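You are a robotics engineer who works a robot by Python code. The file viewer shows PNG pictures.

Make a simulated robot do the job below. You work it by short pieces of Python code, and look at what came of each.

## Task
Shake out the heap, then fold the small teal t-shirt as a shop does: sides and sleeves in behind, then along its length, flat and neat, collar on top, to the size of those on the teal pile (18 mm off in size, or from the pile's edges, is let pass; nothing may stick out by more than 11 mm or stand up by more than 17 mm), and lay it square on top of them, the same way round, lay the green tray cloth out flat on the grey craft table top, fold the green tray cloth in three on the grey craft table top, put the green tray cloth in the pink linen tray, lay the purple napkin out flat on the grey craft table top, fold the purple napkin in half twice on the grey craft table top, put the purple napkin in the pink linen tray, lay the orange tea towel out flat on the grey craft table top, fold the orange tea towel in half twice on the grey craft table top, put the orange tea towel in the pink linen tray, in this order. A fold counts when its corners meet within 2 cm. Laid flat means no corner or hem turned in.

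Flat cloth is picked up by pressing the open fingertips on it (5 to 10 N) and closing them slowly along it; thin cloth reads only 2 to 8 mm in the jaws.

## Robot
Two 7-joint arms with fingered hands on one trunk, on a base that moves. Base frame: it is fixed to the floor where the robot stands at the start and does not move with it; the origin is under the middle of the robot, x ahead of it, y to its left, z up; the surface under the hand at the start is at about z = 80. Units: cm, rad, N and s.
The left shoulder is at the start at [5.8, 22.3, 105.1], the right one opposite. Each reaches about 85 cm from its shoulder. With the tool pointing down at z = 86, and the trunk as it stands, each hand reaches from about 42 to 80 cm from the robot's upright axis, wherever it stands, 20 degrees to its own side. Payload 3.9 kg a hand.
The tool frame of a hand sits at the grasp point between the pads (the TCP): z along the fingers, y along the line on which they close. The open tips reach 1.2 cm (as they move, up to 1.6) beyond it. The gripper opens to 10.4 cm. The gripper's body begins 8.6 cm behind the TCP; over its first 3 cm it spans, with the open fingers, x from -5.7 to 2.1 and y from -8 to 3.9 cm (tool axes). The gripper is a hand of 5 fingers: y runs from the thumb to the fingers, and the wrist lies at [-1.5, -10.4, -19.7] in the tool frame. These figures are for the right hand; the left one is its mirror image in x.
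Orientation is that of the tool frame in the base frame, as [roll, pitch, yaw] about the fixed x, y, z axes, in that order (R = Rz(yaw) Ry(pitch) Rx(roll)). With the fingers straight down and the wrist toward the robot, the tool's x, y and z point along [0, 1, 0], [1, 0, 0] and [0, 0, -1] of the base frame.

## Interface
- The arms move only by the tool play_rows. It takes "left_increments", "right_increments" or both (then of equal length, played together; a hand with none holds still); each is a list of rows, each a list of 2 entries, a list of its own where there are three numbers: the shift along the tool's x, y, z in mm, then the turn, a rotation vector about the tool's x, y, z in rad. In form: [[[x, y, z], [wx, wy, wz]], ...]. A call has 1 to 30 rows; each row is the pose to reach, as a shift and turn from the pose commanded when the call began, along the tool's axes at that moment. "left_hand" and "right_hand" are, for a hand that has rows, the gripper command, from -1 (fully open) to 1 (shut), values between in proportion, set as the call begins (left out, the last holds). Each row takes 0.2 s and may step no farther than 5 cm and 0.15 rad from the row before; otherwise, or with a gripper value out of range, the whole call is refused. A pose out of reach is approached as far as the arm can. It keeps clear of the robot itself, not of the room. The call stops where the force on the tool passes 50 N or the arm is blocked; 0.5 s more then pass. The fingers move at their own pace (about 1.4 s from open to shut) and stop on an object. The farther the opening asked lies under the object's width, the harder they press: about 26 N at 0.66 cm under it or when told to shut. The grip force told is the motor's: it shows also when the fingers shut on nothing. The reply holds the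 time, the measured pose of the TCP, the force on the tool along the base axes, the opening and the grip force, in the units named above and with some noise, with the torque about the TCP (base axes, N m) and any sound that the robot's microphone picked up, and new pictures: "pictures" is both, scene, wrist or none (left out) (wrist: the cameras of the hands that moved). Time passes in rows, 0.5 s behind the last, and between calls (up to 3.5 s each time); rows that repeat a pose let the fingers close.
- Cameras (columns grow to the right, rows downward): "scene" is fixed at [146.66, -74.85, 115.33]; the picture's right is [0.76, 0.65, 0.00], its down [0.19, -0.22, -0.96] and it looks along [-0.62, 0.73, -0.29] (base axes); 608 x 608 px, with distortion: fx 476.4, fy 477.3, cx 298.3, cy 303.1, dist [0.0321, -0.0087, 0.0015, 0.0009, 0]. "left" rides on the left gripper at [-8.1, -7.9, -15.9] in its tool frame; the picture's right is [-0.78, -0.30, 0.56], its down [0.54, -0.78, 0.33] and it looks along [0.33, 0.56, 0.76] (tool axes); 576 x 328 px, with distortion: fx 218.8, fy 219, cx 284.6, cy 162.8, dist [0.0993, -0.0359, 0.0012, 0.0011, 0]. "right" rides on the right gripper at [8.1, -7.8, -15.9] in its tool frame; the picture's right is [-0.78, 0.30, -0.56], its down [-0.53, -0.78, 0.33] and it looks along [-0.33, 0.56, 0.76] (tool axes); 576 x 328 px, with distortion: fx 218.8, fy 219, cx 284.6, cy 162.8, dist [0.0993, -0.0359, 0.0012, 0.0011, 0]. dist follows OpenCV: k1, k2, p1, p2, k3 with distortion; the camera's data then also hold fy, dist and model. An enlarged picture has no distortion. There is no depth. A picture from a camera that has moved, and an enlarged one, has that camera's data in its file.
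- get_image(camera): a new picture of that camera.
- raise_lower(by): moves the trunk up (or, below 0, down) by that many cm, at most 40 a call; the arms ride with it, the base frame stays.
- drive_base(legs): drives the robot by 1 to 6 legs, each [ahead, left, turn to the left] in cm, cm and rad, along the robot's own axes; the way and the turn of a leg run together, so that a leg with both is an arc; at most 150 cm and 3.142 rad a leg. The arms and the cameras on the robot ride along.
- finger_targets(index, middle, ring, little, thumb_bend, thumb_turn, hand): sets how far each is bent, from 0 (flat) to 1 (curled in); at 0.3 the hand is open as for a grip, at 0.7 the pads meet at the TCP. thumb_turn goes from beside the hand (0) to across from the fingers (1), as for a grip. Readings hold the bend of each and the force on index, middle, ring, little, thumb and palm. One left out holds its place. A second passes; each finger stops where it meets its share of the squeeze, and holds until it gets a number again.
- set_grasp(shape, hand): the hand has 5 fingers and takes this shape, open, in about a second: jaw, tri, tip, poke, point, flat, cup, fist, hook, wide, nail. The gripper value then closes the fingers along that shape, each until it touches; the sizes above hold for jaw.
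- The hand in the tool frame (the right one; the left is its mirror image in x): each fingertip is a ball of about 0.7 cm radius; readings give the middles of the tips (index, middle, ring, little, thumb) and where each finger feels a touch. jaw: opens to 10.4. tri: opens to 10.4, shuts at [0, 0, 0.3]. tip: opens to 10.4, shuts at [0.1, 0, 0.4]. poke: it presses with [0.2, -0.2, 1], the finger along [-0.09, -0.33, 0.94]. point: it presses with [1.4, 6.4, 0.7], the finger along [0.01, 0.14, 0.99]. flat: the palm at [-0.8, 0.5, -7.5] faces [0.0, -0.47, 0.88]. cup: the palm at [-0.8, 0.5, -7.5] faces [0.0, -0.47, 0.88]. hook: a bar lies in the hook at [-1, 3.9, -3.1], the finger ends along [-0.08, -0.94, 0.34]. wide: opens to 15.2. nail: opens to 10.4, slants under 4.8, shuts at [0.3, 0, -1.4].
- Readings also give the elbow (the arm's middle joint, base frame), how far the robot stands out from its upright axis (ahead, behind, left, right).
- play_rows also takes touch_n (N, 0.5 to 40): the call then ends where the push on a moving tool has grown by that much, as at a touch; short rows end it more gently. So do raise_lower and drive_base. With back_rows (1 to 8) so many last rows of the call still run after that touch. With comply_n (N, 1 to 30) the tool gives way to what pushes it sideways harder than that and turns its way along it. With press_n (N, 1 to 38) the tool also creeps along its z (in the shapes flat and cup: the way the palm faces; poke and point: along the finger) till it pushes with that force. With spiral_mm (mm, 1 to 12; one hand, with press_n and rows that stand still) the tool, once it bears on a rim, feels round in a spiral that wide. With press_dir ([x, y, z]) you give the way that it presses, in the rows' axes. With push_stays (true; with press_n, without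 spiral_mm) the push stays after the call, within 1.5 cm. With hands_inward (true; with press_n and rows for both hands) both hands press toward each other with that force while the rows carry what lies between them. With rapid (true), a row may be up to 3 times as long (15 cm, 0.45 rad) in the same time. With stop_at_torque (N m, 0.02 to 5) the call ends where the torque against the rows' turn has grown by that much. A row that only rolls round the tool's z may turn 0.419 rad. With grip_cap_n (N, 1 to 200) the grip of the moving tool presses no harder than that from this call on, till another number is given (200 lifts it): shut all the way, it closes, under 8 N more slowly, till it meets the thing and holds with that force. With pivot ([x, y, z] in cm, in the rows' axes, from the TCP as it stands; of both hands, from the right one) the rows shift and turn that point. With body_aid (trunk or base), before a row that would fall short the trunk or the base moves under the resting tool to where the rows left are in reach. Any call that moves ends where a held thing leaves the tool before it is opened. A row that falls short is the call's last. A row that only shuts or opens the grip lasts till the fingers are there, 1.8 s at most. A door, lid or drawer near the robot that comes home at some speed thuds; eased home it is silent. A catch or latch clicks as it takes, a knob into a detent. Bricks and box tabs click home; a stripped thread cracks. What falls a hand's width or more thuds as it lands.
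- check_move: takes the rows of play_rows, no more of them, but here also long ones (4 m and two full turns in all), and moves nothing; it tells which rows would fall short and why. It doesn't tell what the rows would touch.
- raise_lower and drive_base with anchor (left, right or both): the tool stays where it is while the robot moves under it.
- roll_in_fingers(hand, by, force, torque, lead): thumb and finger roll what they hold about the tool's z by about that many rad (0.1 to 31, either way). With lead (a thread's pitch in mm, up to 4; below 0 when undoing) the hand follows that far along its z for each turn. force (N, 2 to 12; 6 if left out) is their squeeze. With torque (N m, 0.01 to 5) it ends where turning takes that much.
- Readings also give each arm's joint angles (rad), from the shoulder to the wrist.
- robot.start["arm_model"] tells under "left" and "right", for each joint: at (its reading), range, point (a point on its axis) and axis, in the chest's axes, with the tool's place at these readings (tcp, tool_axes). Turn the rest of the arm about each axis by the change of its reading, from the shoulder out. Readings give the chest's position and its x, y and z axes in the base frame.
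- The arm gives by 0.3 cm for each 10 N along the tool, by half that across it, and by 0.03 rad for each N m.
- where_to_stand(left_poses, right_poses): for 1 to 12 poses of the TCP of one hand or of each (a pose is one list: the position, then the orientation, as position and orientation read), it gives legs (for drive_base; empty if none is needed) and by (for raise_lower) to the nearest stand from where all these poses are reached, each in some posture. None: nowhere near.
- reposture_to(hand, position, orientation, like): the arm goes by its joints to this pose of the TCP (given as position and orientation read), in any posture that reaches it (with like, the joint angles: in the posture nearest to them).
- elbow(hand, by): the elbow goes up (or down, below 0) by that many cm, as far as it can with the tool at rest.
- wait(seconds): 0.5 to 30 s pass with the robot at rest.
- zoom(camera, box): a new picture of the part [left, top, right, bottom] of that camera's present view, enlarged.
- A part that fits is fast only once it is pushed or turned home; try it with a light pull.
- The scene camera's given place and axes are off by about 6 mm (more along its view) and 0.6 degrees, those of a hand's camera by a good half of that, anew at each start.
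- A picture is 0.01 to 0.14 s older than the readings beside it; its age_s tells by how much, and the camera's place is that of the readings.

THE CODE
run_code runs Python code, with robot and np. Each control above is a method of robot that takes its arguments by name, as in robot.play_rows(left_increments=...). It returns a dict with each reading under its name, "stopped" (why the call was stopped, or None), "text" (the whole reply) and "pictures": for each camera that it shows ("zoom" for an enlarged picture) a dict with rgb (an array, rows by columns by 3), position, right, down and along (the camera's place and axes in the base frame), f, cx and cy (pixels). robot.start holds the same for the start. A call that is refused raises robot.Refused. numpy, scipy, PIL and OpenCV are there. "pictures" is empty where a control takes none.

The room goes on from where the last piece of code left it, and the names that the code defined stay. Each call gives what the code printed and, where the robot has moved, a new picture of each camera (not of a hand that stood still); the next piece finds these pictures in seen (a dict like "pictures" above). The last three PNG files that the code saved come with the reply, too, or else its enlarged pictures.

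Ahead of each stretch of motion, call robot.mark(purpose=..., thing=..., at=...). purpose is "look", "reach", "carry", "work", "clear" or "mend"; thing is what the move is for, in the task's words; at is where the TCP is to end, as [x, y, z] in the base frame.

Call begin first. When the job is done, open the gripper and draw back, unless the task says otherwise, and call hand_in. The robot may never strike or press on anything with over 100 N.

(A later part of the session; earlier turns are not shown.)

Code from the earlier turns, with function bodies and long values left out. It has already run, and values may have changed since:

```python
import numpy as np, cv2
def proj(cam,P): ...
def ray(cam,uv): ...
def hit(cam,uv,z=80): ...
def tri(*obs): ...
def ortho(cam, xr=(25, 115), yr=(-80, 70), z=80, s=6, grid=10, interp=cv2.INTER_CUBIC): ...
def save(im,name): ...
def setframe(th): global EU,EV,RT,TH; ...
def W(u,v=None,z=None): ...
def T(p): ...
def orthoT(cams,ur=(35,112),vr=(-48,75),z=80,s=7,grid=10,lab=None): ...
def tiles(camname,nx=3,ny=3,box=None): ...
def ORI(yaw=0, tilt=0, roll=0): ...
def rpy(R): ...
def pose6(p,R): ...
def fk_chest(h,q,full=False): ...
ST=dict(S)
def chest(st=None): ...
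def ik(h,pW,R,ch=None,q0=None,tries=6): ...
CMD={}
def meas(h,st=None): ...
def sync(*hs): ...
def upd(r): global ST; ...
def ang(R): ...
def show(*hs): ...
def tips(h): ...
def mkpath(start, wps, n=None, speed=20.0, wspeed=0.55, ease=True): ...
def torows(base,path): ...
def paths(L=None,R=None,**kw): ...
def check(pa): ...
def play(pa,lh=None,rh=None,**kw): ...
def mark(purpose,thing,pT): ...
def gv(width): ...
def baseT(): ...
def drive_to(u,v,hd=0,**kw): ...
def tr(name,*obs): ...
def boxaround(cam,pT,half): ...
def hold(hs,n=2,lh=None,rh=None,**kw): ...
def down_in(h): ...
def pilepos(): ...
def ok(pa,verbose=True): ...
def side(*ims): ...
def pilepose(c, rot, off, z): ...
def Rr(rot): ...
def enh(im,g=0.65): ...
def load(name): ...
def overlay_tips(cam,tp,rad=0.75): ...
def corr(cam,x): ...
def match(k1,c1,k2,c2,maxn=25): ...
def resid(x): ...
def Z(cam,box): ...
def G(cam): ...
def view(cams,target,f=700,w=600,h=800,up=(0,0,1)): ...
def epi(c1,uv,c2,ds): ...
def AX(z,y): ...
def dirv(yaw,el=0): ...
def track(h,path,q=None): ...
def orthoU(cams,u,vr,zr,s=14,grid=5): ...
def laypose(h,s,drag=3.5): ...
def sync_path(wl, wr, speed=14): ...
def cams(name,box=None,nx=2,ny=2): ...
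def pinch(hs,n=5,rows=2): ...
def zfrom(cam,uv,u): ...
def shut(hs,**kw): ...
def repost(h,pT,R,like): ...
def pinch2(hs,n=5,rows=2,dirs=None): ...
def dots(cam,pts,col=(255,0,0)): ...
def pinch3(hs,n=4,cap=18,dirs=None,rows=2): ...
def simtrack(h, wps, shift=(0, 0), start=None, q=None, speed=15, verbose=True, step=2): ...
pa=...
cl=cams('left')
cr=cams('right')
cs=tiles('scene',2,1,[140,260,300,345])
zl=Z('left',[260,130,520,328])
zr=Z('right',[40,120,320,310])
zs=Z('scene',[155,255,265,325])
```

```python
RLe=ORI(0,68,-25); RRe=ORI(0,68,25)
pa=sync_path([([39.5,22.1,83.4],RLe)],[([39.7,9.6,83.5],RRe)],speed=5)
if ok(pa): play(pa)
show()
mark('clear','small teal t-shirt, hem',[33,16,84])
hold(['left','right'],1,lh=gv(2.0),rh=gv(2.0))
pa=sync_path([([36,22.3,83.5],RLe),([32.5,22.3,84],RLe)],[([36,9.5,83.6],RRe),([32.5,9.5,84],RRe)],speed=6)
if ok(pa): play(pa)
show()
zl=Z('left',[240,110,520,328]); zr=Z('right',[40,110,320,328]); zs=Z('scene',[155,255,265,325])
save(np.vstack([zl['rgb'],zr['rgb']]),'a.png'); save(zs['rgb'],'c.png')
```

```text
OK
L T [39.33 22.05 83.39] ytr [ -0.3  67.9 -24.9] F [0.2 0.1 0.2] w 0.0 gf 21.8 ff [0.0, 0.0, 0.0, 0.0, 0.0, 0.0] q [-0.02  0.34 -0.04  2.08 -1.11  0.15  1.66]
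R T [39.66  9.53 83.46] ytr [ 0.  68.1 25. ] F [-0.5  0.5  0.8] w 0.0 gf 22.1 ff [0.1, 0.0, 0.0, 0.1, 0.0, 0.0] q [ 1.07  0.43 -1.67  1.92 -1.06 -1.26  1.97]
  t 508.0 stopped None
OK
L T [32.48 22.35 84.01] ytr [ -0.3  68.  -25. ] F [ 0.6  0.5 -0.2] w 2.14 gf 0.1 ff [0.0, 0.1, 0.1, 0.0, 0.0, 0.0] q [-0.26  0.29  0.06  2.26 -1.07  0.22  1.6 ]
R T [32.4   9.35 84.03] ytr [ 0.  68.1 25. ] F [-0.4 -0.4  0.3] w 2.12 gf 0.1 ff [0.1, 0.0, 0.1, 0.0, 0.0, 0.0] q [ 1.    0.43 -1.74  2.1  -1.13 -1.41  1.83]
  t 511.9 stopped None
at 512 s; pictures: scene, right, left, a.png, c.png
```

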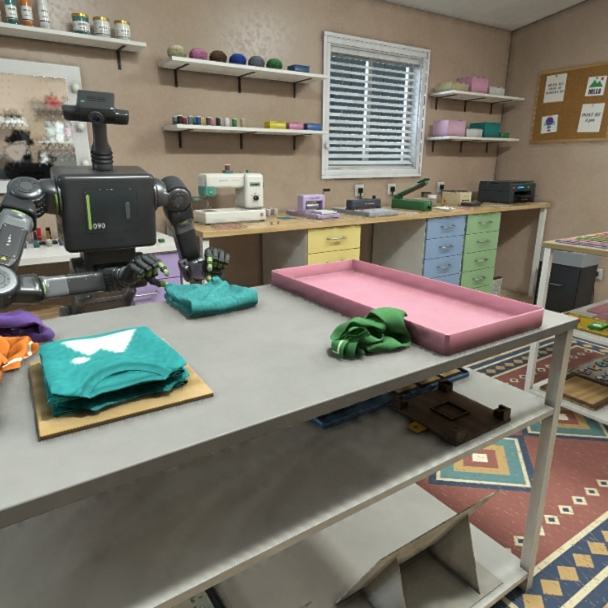

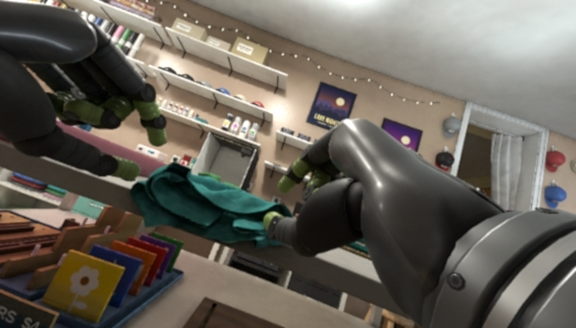

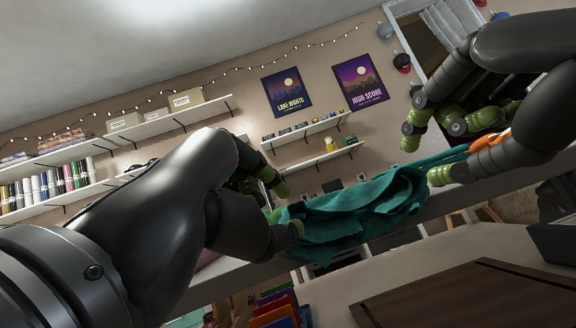

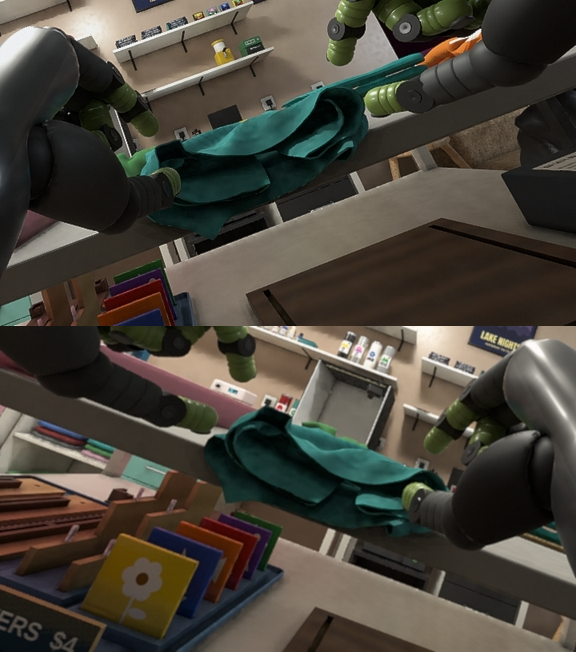

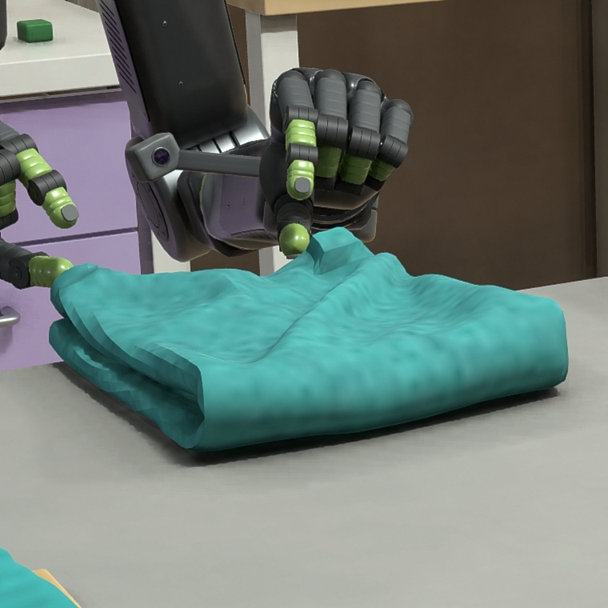

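```python
zl=Z('left',[270,150,445,275]); zr=Z('right',[120,150,300,265]); zs=Z('scene',[155,262,240,325])
save(enh(zl['rgb']) if False else np.clip(zl['rgb'].astype(float)*2,0,255).astype(np.uint8),'a.png'); save(np.clip(zr['rgb'].astype(float)*2,0,255).astype(np.uint8),'b.png'); save(zs['rgb'],'c.png')
print(T(zl['position']),T(zr['position']))
```

```text
[12.79 21.58 83.88] [12.93  9.79 83.46]
at 512 s; pictures: a.png, b.png, c.png
```

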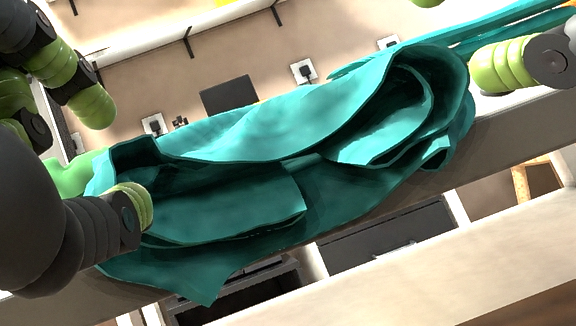

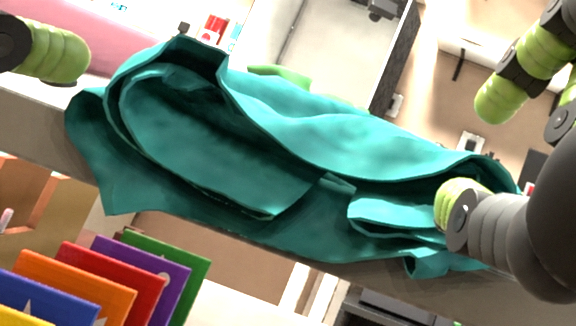

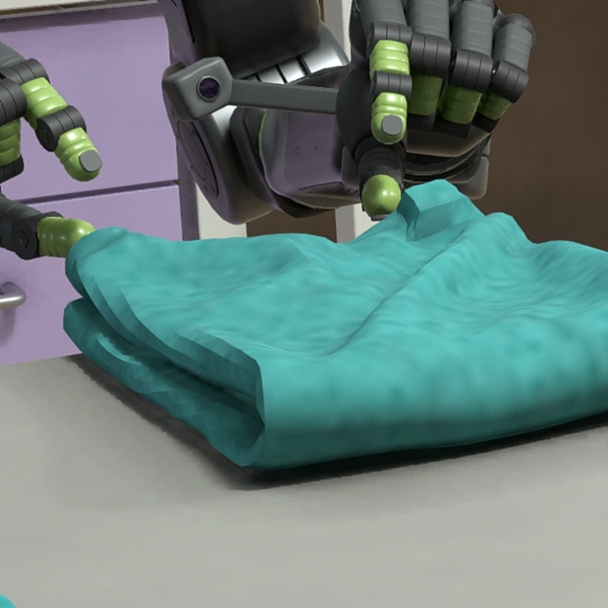

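```python
tr('L loop top a',(zl,(147,137)),(zr,(228,55)))
tr('L loop top b',(zl,(110,148)),(zr,(181,36)))
tr('L flap inner',(zl,(307,207)),(zr,(274,218)))
tr('L neck',(zl,(208,305)),(zr,(107,215)))
tr('R flap inner',(zl,(326,155)),(zr,(349,205)))
tr('R neck',(zl,(424,168)),(zr,(410,272)))
tr('R loop top',(zl,(400,48)),(zr,(475,155)))
tr('front hem mid',(zl,(290,160)),(zr,(335,172)))
for nm,c,uv,u in (('L side hem',zr,(103,95),39.5),('L shoulder',zr,(66,115),37.8),('L side hem',zl,(88,190),39.5),('R side hem',zl,(468,65),39),('R shoulder',zl,(474,110),38.8)):
    print(nm,np.round(zfrom(c,uv,u),1))
```

```text
L loop top a [39.81 20.61 84.32] [0.01 0.01]
L loop top b [38.91 22.33 84.37] [0.02 0.02]
L flap inner [37.68 15.6  79.37] [0.1 0.1]
L neck [36.52 20.77 77.63] [0.02 0.02]
R flap inner [39.6  13.46 80.66] [0.23 0.23]
R neck [38.56 10.19 79.1 ] [0.06 0.06]
R loop top [37.54  9.42 84.06] [0.07 0.07]
front hem mid [40.85 14.73 81.22] [0.12 0.12]
L side hem [39.5 24.5 81.1]
L shoulder [37.8 24.4 80.1]
L side hem [39.5 23.9 83. ]
R side hem [39.   6.3 82.4]
R shoulder [38.8  7.  80.6]
at 512 s; pictures: none, as the robot has not moved
```

```python
mark('reach','small teal t-shirt, open end at the table edge',[39,15.5,81])
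vL,vR=21.8,9.2
pa=sync_path([([33,vL,80.6],RLe),([37,vL,80.2],RLe),([40.6,vL,80.0],RLe),([40.7,vL,76.7],RLe)],[([33,vR,80.6],RRe),([37,vR,80.2],RRe),([40.6,vR,80.0],RRe),([40.7,vR,76.7],RRe)],speed=5)
for h in pa: print(h,[(e,np.round(el).tolist()) for e,q,el in track(h,pa[h][::4])],track(h,pa[h])[-1][1])
if ok(pa): play(pa,lh=-1,rh=-1)
show(); print(tips('left')[[0,4]],tips('right')[[0,4]])
zs0=Z('scene',[155,255,265,325]); save(zs0['rgb'],'c.png')
```

```text
left [(np.float64(0.0), [-17.0, 34.0, 75.0]), (np.float64(0.0), [-17.0, 31.0, 74.0]), (np.float64(0.0), [-12.0, 32.0, 73.0]), (np.float64(0.0), [-9.0, 32.0, 72.0])] [ 0.    0.09  0.09  1.84 -1.02  0.45  1.37]
right [(np.float64(0.0), [16.0, -30.0, 83.0]), (np.float64(0.0), [16.0, -30.0, 83.0]), (np.float64(0.0), [17.0, -30.0, 84.0]), (np.float64(0.0), [18.0, -29.0, 85.0])] [ 1.02  0.39 -1.74  1.69 -1.19 -1.26  2.17]
OK
  off left [-0.73 -0.07  0.97] 0.021
  off right [-0.59  0.05  0.75] 0.012
L T [39.97 21.73 77.67] ytr [ -1.2  69.1 -23.9] F [-12.7  -0.3  14.5] w 9.8 gf 0.1 ff [0.0, 0.0, 5.3, 0.1, 0.0, 0.0] q [-0.01  0.13  0.06  1.87 -0.96  0.42  1.33]
R T [40.11  9.25 77.45] ytr [ 0.1 68.6 24.5] F [-6.3  0.5  7.6] w 9.78 gf 0.1 ff [0.1, 0.0, 9.7, 0.0, 0.1, 0.0] q [ 1.    0.39 -1.73  1.72 -1.2  -1.26  2.14]
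  t 515.6 stopped None
[[42.21 21.6  83.11]
 [37.92 21.68 72.15]] [[42.35  9.32 82.75]
 [38.06  9.33 71.98]]
at 516 s; pictures: scene, right, left, c.png
```

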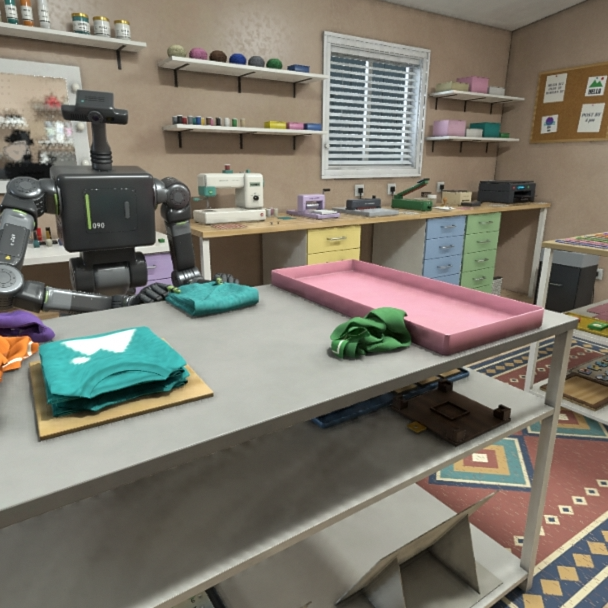

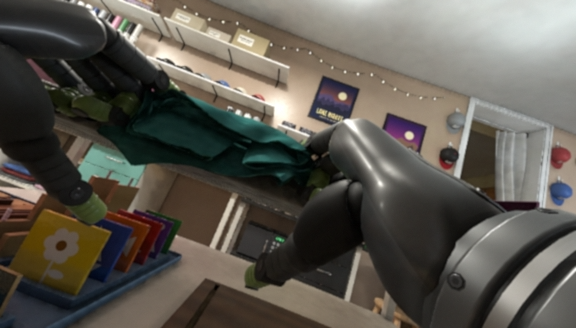

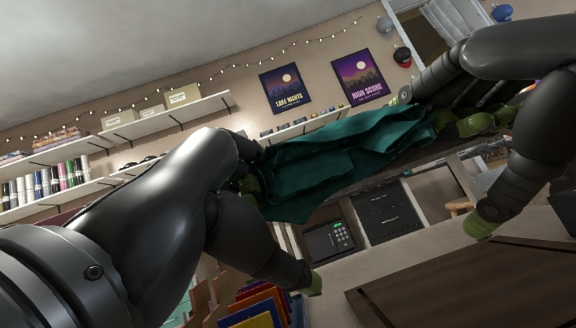

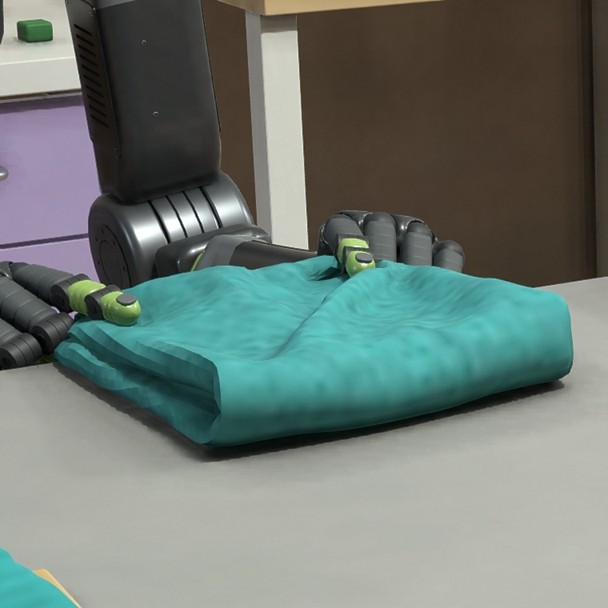

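```python
mark('mend','small teal t-shirt, open end at the table edge',[34,15.5,81])
pa=sync_path([([38.8,vL,79.8],RLe),([34,vL,81],RLe)],[([38.8,vR,79.8],RRe),([34,vR,81],RRe)],speed=7)
play(pa)
upd(robot.set_grasp(shape='jaw',hand='left')); upd(robot.set_grasp(shape='jaw',hand='right'))
show(); print(tips('left'),tips('right'))
br=lambda im,k=1.8: np.clip(im.astype(float)*k,0,255).astype(np.uint8)
zl=Z('left',[250,90,470,250]); zr=Z('right',[100,90,330,250]); zs=Z('scene',[155,255,265,325])
save(br(zl['rgb']),'a.png'); save(br(zr['rgb']),'b.png'); save(zs['rgb'],'c.png')
```

```text
off left [ 0.8  -0.13 -0.71] 0.02
  off right [ 0.61 -0.19 -0.58] 0.009
L T [34.92 21.76 80.21] ytr [  1.3  67.  -26.1] F [ 0.4 -0.1 -0.1] w 9.49 gf 0.0 ff [0.1, 0.0, 0.0, 0.1, 0.0, 0.1] q [-0.19  0.21  0.04  2.12 -0.96  0.28  1.42]
R T [34.65  9.03 80.38] ytr [ 0.2 67.9 25.2] F [ 0.2  0.5 -0.2] w 9.14 gf 0.1 ff [0.0, 0.0, 0.0, 0.0, 0.0, 0.0] q [ 0.98  0.44 -1.76  1.97 -1.18 -1.36  1.96]
  t 519.8 stopped None
[[37.1  21.15 85.56]
 [37.94 22.65 85.32]
 [38.32 24.34 85.26]
 [37.22 26.47 85.45]
 [32.67 21.62 74.78]] [[36.88  9.69 85.82]
 [37.35  8.13 84.87]
 [37.78  6.66 84.74]
 [37.07  4.44 84.64]
 [32.53  9.11 74.94]]
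at 520 s; pictures: scene, right, left, a.png, b.png, c.png
```

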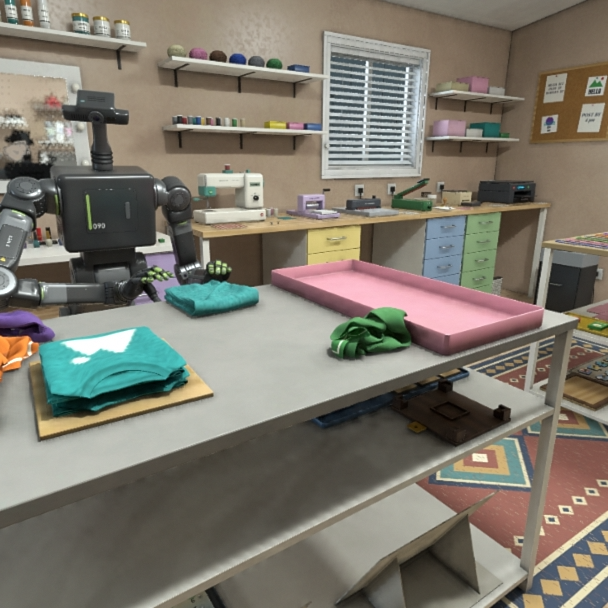

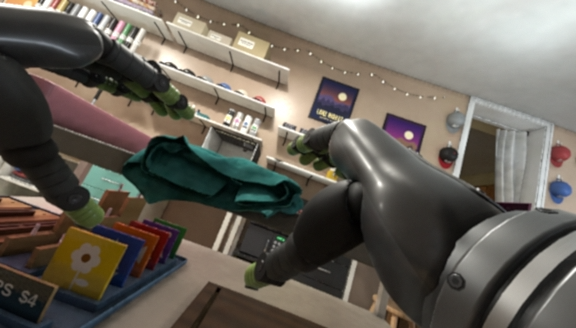

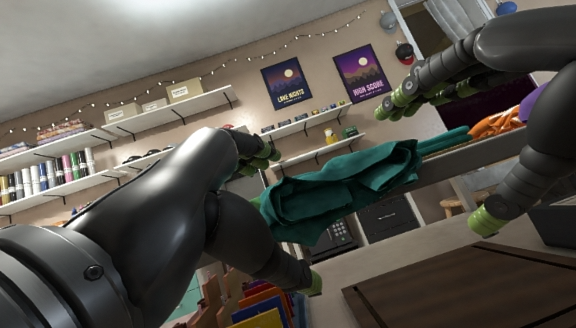

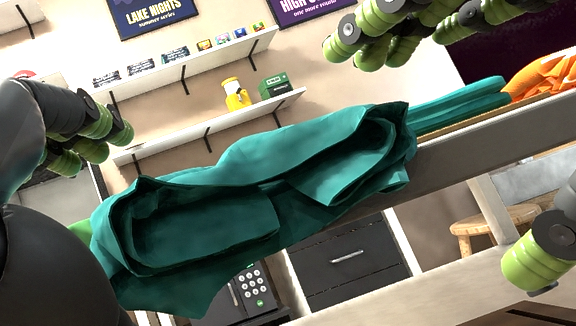

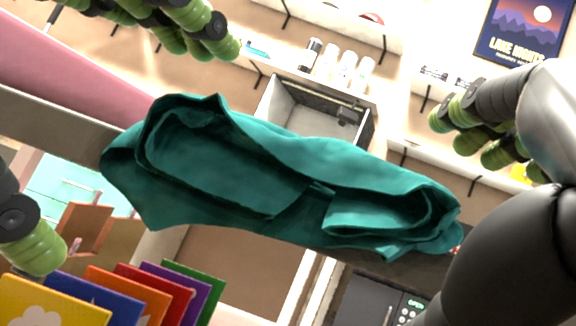

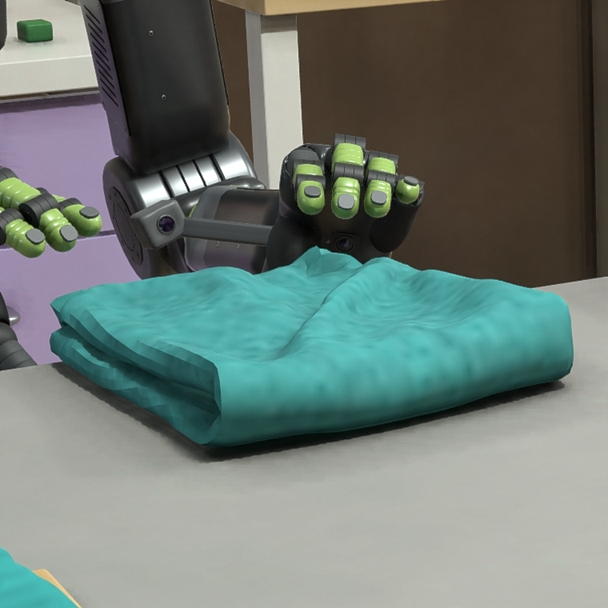

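```python
tr('L neck',(zl,(198,320)),(zr,(152,232)))
tr('R neck',(zl,(385,195)),(zr,(385,260)))
tr('L loop a',(zl,(140,177)),(zr,(218,95)))
tr('L flap inner',(zl,(281,226)),(zr,(272,220)))
tr('R flap inner',(zl,(327,206)),(zr,(322,228)))
tr('R hem corner',(zl,(408,102)),(zr,(460,205)),(zs,(51,302)))
tr('R shoulder',(zl,(416,147)),(zr,(463,235)),(zs,(52,338)))
for nm,c,uv,u in (('L side hem',zr,(140,140),39.0),('L shoulder',zr,(100,165),37.8),('L side hem',zl,(92,230),39.0)):
    print(nm,np.round(zfrom(c,uv,u),1))
for nm,uv,z in (('fold R mid',(218,408),82),('fold L mid',(573,340),82),('fold R bottom',(208,460),80.0),('fold L bottom',(562,388),80.0)):
    print(nm,np.round(T(hit(zs,uv,z)),1))
# table edge from the two wrist cameras: top edge line
for c,uvs in ((zl,[(430,141),(560,95)]),(zr,[(10,87),(120,130)])):
    for uv in uvs:
        print(np.round(zfrom(c,uv,40.0),2))
```

```text
L neck [37.72 20.68 76.08] [0.01 0.01]
R neck [38.45  9.81 78.54] [0.06 0.06]
L loop a [38.33 21.   83.47] [0.01 0.01]
L flap inner [37.3  15.49 78.71] [0.15 0.15]
R flap inner [37.23 13.12 79.02] [0.01 0.01]
R hem corner [37.72  7.24 82.31] [0.1  0.08 0.15]
R shoulder [39.46  6.62 80.72] [0.58 0.48 0.16]
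L side hem [39.  24.  79.9]
L shoulder [37.8 24.5 78.1]
L side hem [39.  24.3 81.8]
fold R mid [58.  8. 82.]
fold L mid [56.6 25.9 82. ]
fold R bottom [58.7  7.2 80. ]
fold L bottom [57.2 24.9 80. ]
[40.    5.62 80.19]
[40.   -1.91 80.15]
[40.   32.52 80.15]
[40.   25.9  80.05]
at 520 s; pictures: none, as the robot has not moved
```

```python
mark('reach','small teal t-shirt, open end at the table edge',[39,15.5,81])
vL,vR=21.9,9.5
pa=sync_path([([38,vL,80.2],RLe),([40.0,vL,79.5],RLe),([40.1,vL,76.9],RLe)],[([38,vR,80.2],RRe),([40.0,vR,79.5],RRe),([40.1,vR,76.9],RRe)],speed=6)
if ok(pa): play(pa,lh=-1,rh=-1)
show()
dn=[0,-0.94,0.34]
for i in range(3):
    hold(['left','right'],2,press_n=4,press_dir=dn)
    if all(ST[h+'_wrist_force'][2]>2 for h in ('left','right')): break
show(); print(tips('left')[:3],tips('right')[:3])
if all(ST[h+'_wrist_force'][2]>1.5 for h in ('left','right')):
    pL=T(CMD['left'][0]); pR=T(CMD['right'][0])
    play(paths(L=[(pL+[-2.0,0,0],CMD['left'][1])],R=[(pR+[-2.2,0,0],CMD['right'][1])],speed=3),press_n=4,press_dir=dn)
    show()
zs=Z('scene',[155,255,265,325]); save(zs['rgb'],'c.png')
zl=Z('left',[250,70,490,250]); zr=Z('right',[80,70,330,250]); save(np.vstack([br(zl['rgb']),br(zr['rgb'])]),'a.png')
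```

```text
OK
L T [40.07 21.98 76.79] ytr [ -0.3  68.1 -25. ] F [-1.5  0.2  0.1] w 9.5 gf 0.1 ff [0.0, 0.1, 0.0, 0.1, 0.1, 0.0] q [-0.02  0.14  0.06  1.87 -0.92  0.42  1.31]
R T [40.16  9.62 76.92] ytr [-0.  67.8 25.2] F [-0.6  0.7  0.9] w 9.51 gf 0.0 ff [0.0, 0.0, 0.1, 0.0, 0.0, 0.0] q [ 1.01  0.38 -1.74  1.72 -1.18 -1.27  2.14]
  t 522.6 stopped None
L T [39.98 21.82 76.35] ytr [ -0.2  68.1 -25. ] F [1.2 0.3 4.1] w 9.47 gf 0.1 ff [0.0, 0.0, 0.1, 0.1, 0.1, 0.0] q [-0.02  0.12  0.06  1.85 -0.92  0.44  1.29]
R T [40.05  9.68 76.55] ytr [-0.5 68.  25.5] F [-0.5 -0.4  5. ] w 9.48 gf 0.1 ff [0.0, 0.0, 0.0, 0.0, 0.1, 0.0] q [ 1.    0.38 -1.74  1.71 -1.2  -1.27  2.15]
  t 525.5 stopped None
[[41.98 21.14 81.49]
 [42.91 22.63 81.52]
 [43.32 24.29 81.47]] [[42.2  10.38 81.24]
 [42.99  8.71 81.77]
 [43.31  7.2  81.63]]
L T [38.16 21.84 76.54] ytr [ -0.1  68.2 -25.1] F [ 1.4 -0.3  4. ] w 9.54 gf 0.0 ff [0.0, 0.1, 0.0, 0.0, 0.0, 0.0] q [-0.08  0.12  0.07  1.91 -0.91  0.44  1.28]
R T [37.88  9.72 76.73] ytr [-0.8 68.1 26. ] F [ 1. -0.  4.] w 9.41 gf 0.1 ff [0.0, 0.1, 0.0, 0.0, 0.0, 0.0] q [ 0.97  0.39 -1.75  1.76 -1.22 -1.31  2.11]
  t 527.1 stopped None
at 528 s; pictures: scene, right, left, c.png, a.png
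```

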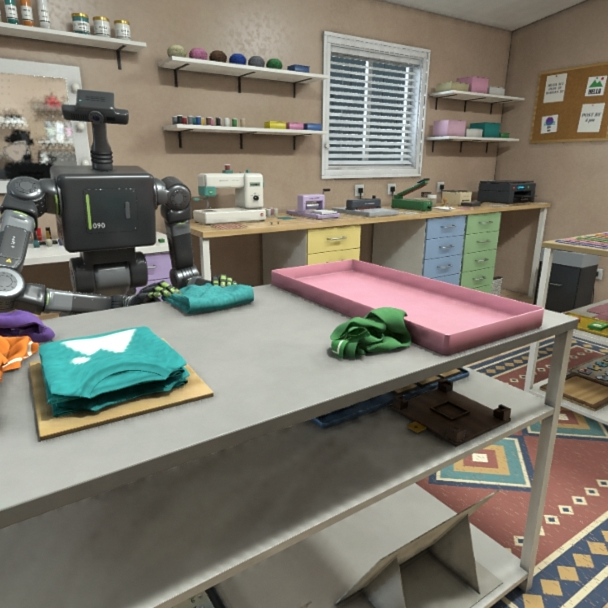

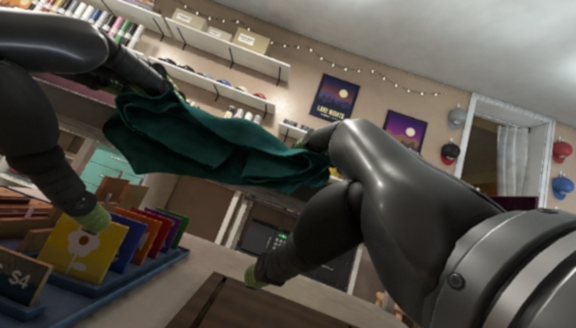

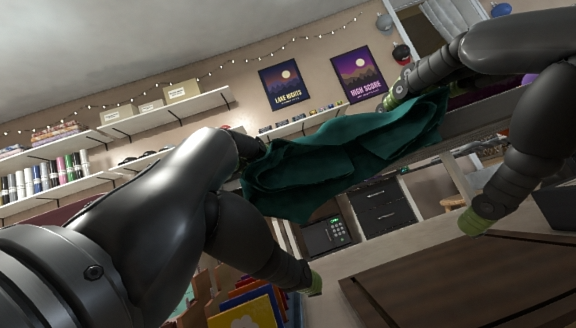

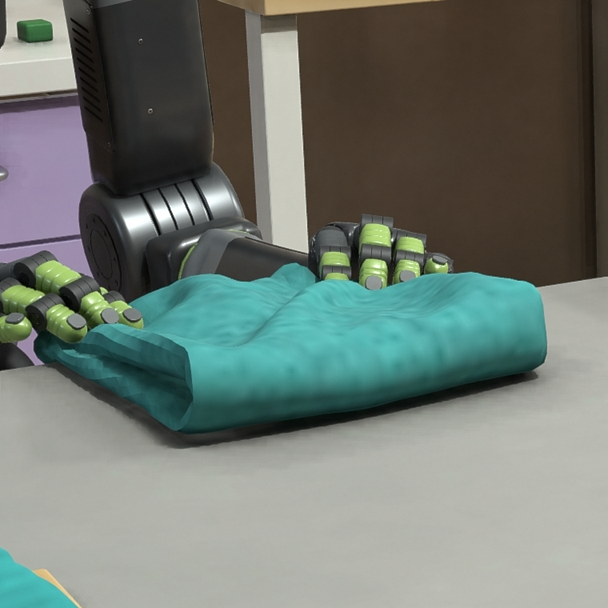

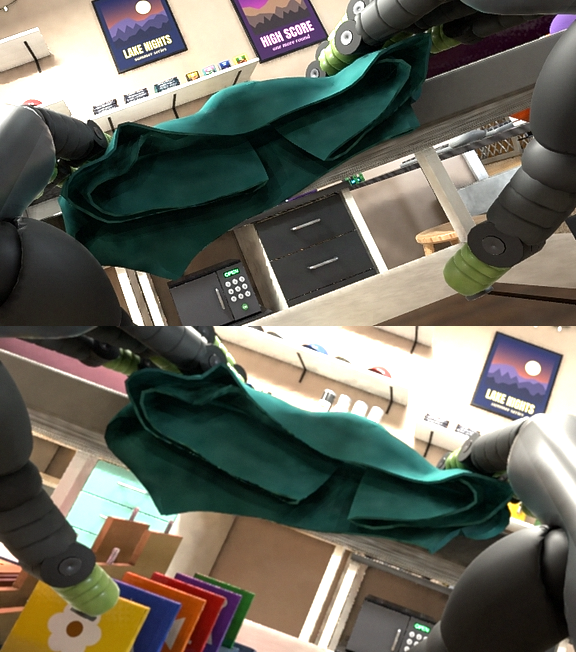

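```python
tr('L neck',(zl,(176,280)),(zr,(162,188)))
tr('R neck',(zl,(385,140)),(zr,(432,228)))
tr('L flap inner',(zl,(268,185)),(zr,(303,178)))
tr('R flap inner',(zl,(333,162)),(zr,(349,194)))
tr('L loop a',(zl,(118,124)),(zr,(228,37)))
save(br(Z('right',[200,120,340,215])['rgb'],2.5),'a.png'); save(br(Z('left',[350,80,470,170])['rgb'],2.5),'b.png')
print(tips('left')[4],tips('right')[4])
```

```text
L neck [36.16 20.83 75.01] [0.01 0.01]
R neck [37.34  9.25 77.53] [0.08 0.08]
L flap inner [36.49 15.49 77.48] [0.02 0.02]
R flap inner [35.06 13.04 77.38] [0.04 0.04]
L loop a [35.53 20.88 82.22] [0. 0.]
[36.18 21.77 70.96] [35.78  9.83 71.28]
at 530 s; pictures: a.png, b.png
```

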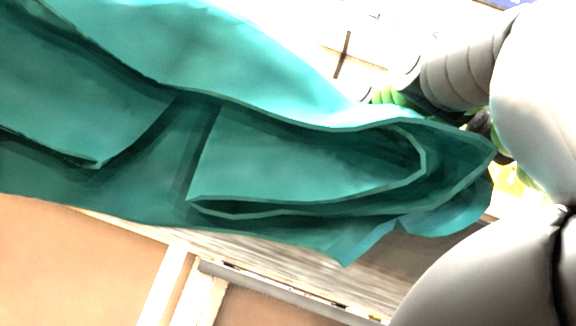

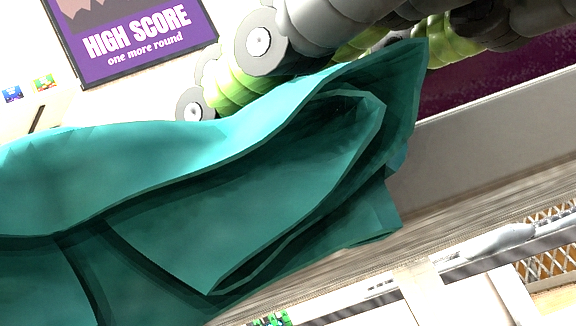

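```python
save(Z('scene',[30,315,200,440])['rgb'],'a.png')
save(Z('scene',[120,345,200,425])['rgb'],'b.png')
cs=tiles('scene',2,2,[20,310,220,440])
save(orthoT(cs,(62,102),(-34,2),84.2,s=16,grid=5),'c.png')
import os; print(sorted(os.listdir('pics'))[-40:])
```

```text
['925_zoom.json', '925_zoom.png', '926_zoom.json', '926_zoom.png', '927_zoom.json', '927_zoom.png', '928_left.json', '928_left.png', '928_right.json', '928_right.png', '928_scene.json', '928_scene.png', '935_zoom.json', '935_zoom.png', '936_zoom.json', '936_zoom.png', '937_zoom.json', '937_zoom.png', '938_left.json', '938_left.png', '938_right.json', '938_right.png', '938_scene.json', '938_scene.png', '939_zoom.json', '939_zoom.png', '940_zoom.json', '940_zoom.png', '941_zoom.json', '941_zoom.png', '942_zoom.json', '942_zoom.png', '943_zoom.json', '943_zoom.png', '944_zoom.json', '944_zoom.png', '945_zoom.json', '945_zoom.png', '946_zoom.json', '946_zoom.png']
at 534 s; pictures: a.png, b.png, c.png
```

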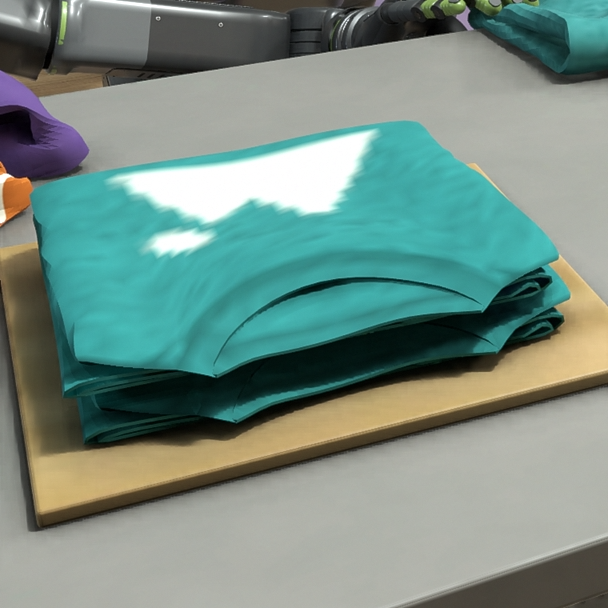

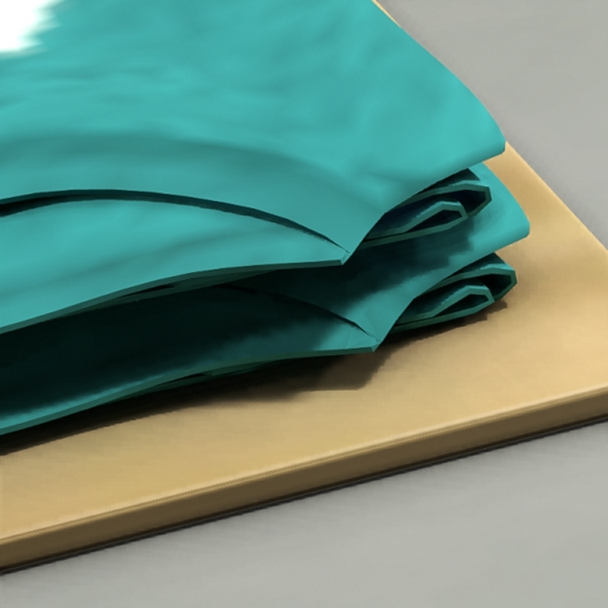

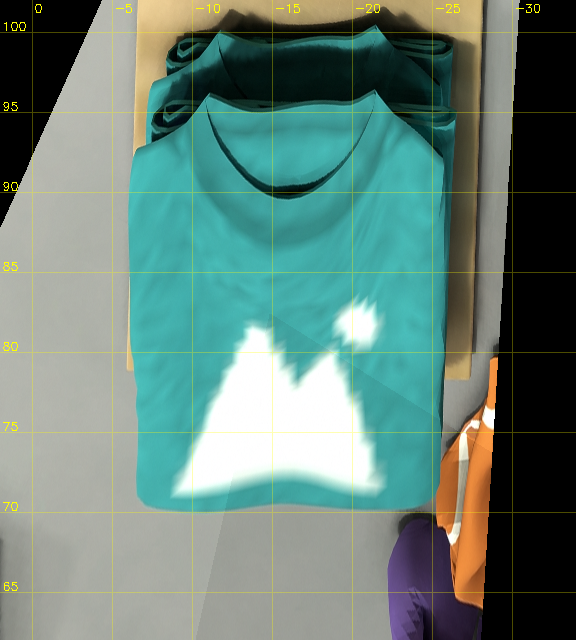

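```python
both=['left','right']
play(paths(L=[([38.4,vL,78.2],RLe),([40.6,vL,78.8],RLe)],R=[([38.2,vR,78.4],RRe),([40.7,vR,78.8],RRe)],speed=6))
show()
play(paths(L=[([39.7,vL,80.6],RLe)],R=[([39.8,vR,80.6],RRe)],speed=3),lh=gv(4.5),rh=gv(4.5))
show(); print(tips('left')[[0,4]],tips('right')[[0,4]])
zl=Z('left',[250,70,490,280]); zr=Z('right',[80,70,330,280]); save(np.vstack([br(zl['rgb']),br(zr['rgb'])]),'a.png')
```

```text
L T [40.54 21.93 78.7 ] ytr [ -0.6  67.5 -24.6] F [ 0.4 -0.2  0.6] w 9.82 gf 0.1 ff [0.0, 0.1, 0.0, 0.0, 0.0, 0.1] q [-0.01  0.24 -0.01  1.92 -0.86  0.29  1.32]
R T [40.81  9.51 78.64] ytr [-0.1 67.7 24.7] F [-0.1 -0.2  0. ] w 9.74 gf 0.0 ff [0.1, 0.0, 0.0, 0.1, 0.0, 0.1] q [ 1.01  0.39 -1.7   1.76 -1.15 -1.24  2.09]
  t 537.7 stopped None
  off right [-0.03  0.05 -0.69] 0.017
L T [39.64 22.08 80.44] ytr [ -0.4  67.4 -24.7] F [-1.9  0.4 -4.8] w 4.11 gf 11.9 ff [0.0, 0.0, 0.1, 0.0, 4.4, 0.1] q [-0.03  0.29 -0.04  2.   -0.86  0.22  1.36]
R T [39.77  9.55 79.91] ytr [ 0.7 67.2 23.9] F [-5.6 -1.5 -9. ] w 3.71 gf 10.6 ff [0.0, 0.1, 0.1, 0.1, 10.5, 0.1] q [ 1.03  0.41 -1.7   1.83 -1.12 -1.26  2.04]
  t 539.3 stopped None
[[40.62 21.44 82.67]
 [38.86 22.02 78.08]] [[40.48 10.08 81.6 ]
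 [39.11  9.73 78.08]]
at 540 s; pictures: scene, right, left, a.png
```

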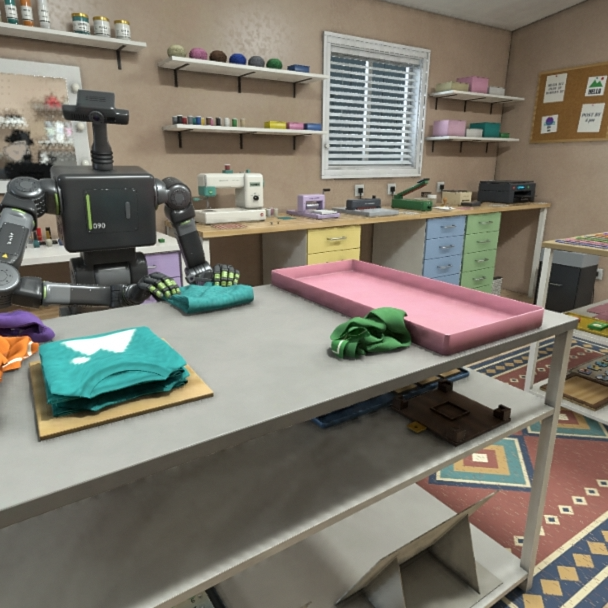

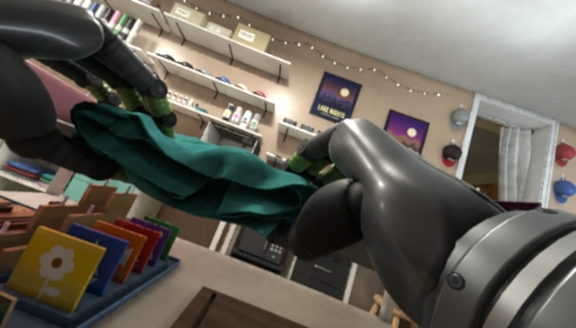

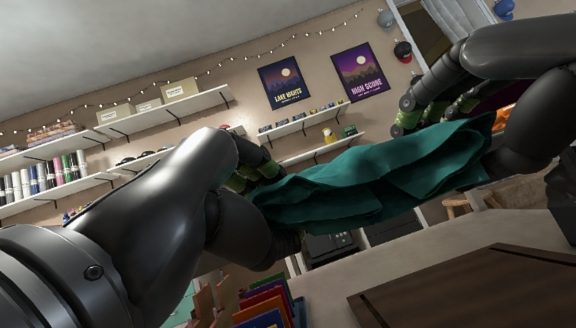

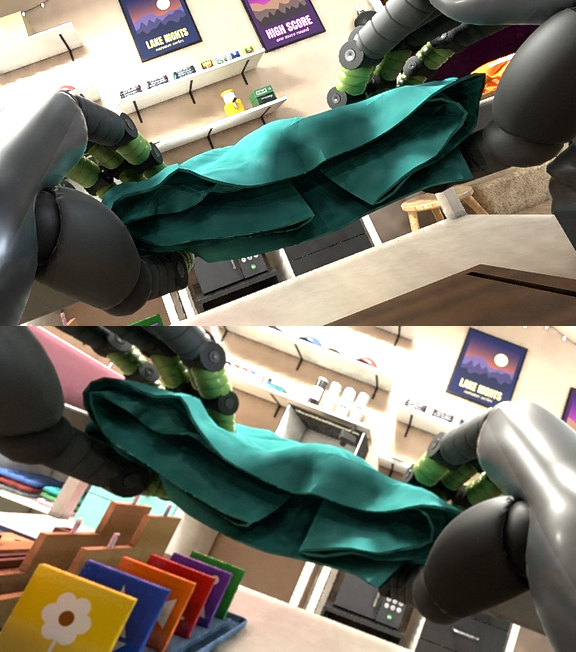

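```python
CMD['right']=(W(np.array([39.8,vR,80.6])),RRe)
play(paths(L=[([38.5,vL,80.6],RLe),([38.3,vL,81.4],RLe)],R=[([38.5,vR,80.6],RRe),([38.3,vR,81.4],RRe)],speed=4))
show()
shut(both,grip_cap_n=22)
print(tips('left'),tips('right'))
mark('carry','small teal t-shirt, onto the teal pile',[90,-16,88])
play(paths(L=[([39.5,vL,85],ORI(0,62,-25))],R=[([39.5,vR,85],ORI(0,62,25))],speed=6))
show()
zl=Z('left',[230,90,490,300]); zr=Z('right',[70,90,330,300]); save(np.vstack([br(zl['rgb']),br(zr['rgb'])]),'a.png')
save(Z('scene',[145,245,265,325])['rgb'],'c.png')
```

```text
L T [38.13 22.   81.26] ytr [ -0.7  67.5 -24.5] F [0.  0.2 0.7] w 2.72 gf 0.3 ff [0.0, 0.1, 0.0, 0.0, 0.0, 0.0] q [-0.08  0.31 -0.03  2.06 -0.86  0.2   1.37]
R T [38.26  9.47 81.18] ytr [ 0.1 67.6 24.7] F [ 0.3 -0.2  0.1] w 2.77 gf 0.4 ff [0.0, 0.1, 0.1, 0.1, 0.1, 0.0] q [ 1.02  0.42 -1.7   1.89 -1.12 -1.29  1.99]
  t 541.5 stopped None
L T [38.13 21.95 81.28] ytr [ -0.6  67.6 -24.5] F [ 0.  -0.7  0.3] w 1.89 gf 10.1 ff [0.0, 0.1, 0.0, 0.1, 0.0, 0.0] q [-0.08  0.31 -0.03  2.06 -0.86  0.2   1.37]
R T [38.26  9.41 81.2 ] ytr [-0.2 67.7 24.6] F [0.6 0.7 0.5] w 1.8 gf 19.6 ff [0.0, 0.0, 0.0, 0.0, 0.0, 0.1] q [ 1.02  0.42 -1.7   1.89 -1.12 -1.29  1.99]
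  t 542.4 stopped None
[[38.59 21.28 82.34]
 [39.4  22.86 82.37]
 [39.74 24.48 82.02]
 [39.4  26.35 82.3 ]
 [37.65 21.95 80.39]] [[38.84 10.11 82.47]
 [39.5   8.52 82.32]
 [39.95  6.98 81.94]
 [39.51  5.06 82.37]
 [37.95  9.44 80.81]]
L T [39.38 22.02 84.99] ytr [ -0.4  61.8 -24.9] F [ 0.7 -1.  -0.1] w 0.77 gf 9.7 ff [0.1, 0.0, 0.1, 0.0, 0.0, 0.1] q [ 0.06  0.67 -0.24  2.18 -0.72 -0.2   1.51]
R T [39.52  9.59 84.81] ytr [ 0.1 61.9 24.4] F [ 0.6 -0.7  0.1] w 0.98 gf 22.4 ff [0.0, 0.1, 0.0, 0.0, 0.1, 0.0] q [ 1.1   0.44 -1.62  2.01 -0.88 -1.27  1.87]
  t 544.6 stopped None
at 545 s; pictures: scene, right, left, a.png, c.png
```

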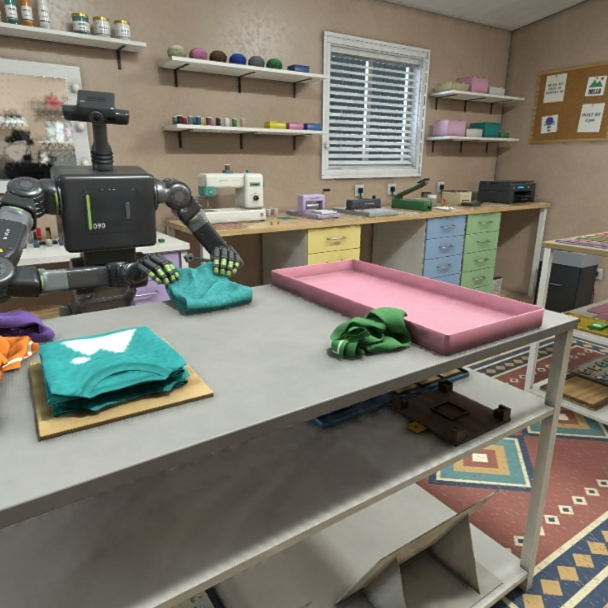

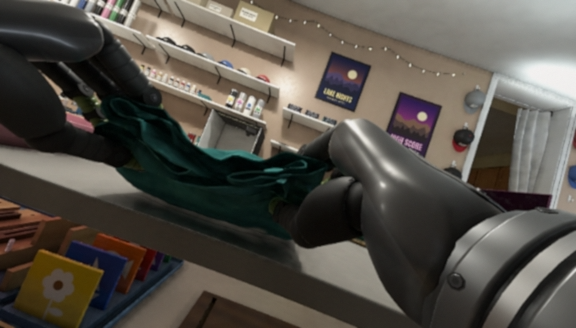

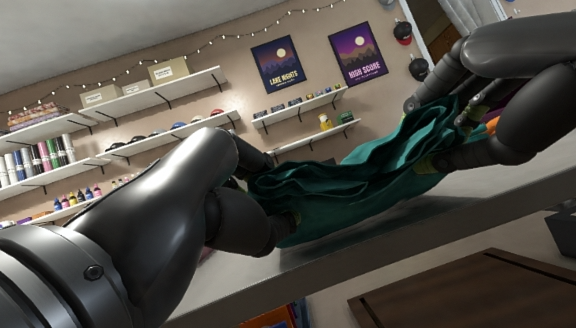

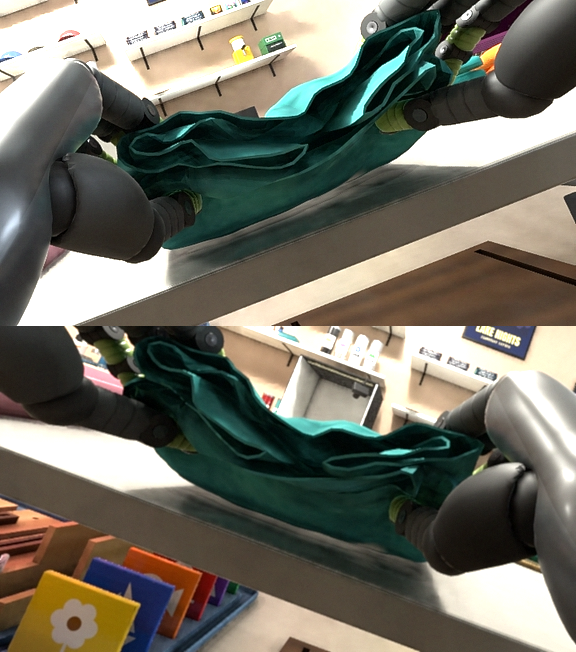

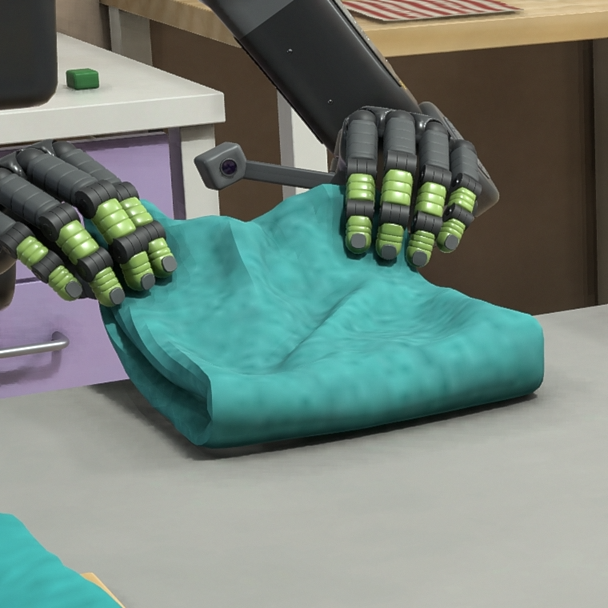

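```python
b=baseT(); dv=b[1]-(vL+vR)/2
pa=sync_path([([44,vL,94],ORI(0,42,-25)),([51,vL,101],ORI(0,20,-25)),([53,vL-2,106],ORI(0,8,-25)),([52.5,vL+dv,108],ORI(0,5,-25))],
             [([44,vR,94],ORI(0,42,25)),([51,vR,101],ORI(0,20,25)),([53,vR-2,106],ORI(0,8,25)),([52.5,vR+dv,108],ORI(0,5,25))],speed=10)
for h in pa: print(h,[(e,np.round(el).tolist()) for e,q,el in track(h,pa[h][::4])])
if ok(pa): play(pa)
show()
save(Z('scene',[90,180,260,350])['rgb'],'c.png')
```

```text
left [(np.float64(0.0), [-5.0, 49.0, 81.0]), (np.float64(0.0), [4.0, 54.0, 89.0]), (np.float64(0.0), [13.0, 51.0, 93.0]), (np.float64(0.0), [21.0, 45.0, 100.0]), (np.float64(0.0), [24.0, 40.0, 103.0])]
right [(np.float64(0.0), [19.0, -30.0, 87.0]), (np.float64(0.0), [22.0, -30.0, 93.0]), (np.float64(0.0), [25.0, -29.0, 99.0]), (np.float64(0.0), [26.0, -25.0, 105.0]), (np.float64(0.0), [26.0, -27.0, 107.0])]
OK
L T [ 52.77  10.29 107.75] ytr [ -0.2   4.6 -24.8] F [ 0.9  0.5 -1. ] w 0.24 gf 10.0 ff [0.0, 0.0, 0.1, 0.0, 0.0, 0.0] q [ 1.76  0.44 -0.94  1.41  1.13 -1.44  0.98]
R T [ 52.47  -2.26 108.  ] ytr [-0.1  4.8 25. ] F [-0.1  1.4  0. ] w 0.77 gf 22.1 ff [0.0, 0.1, 0.0, 0.0, 0.1, 0.0] q [ 1.79  0.45 -0.99  1.42  1.15 -1.42  1.01]
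  t 549.9 stopped None
at 550 s; pictures: scene, right, left, c.png
```

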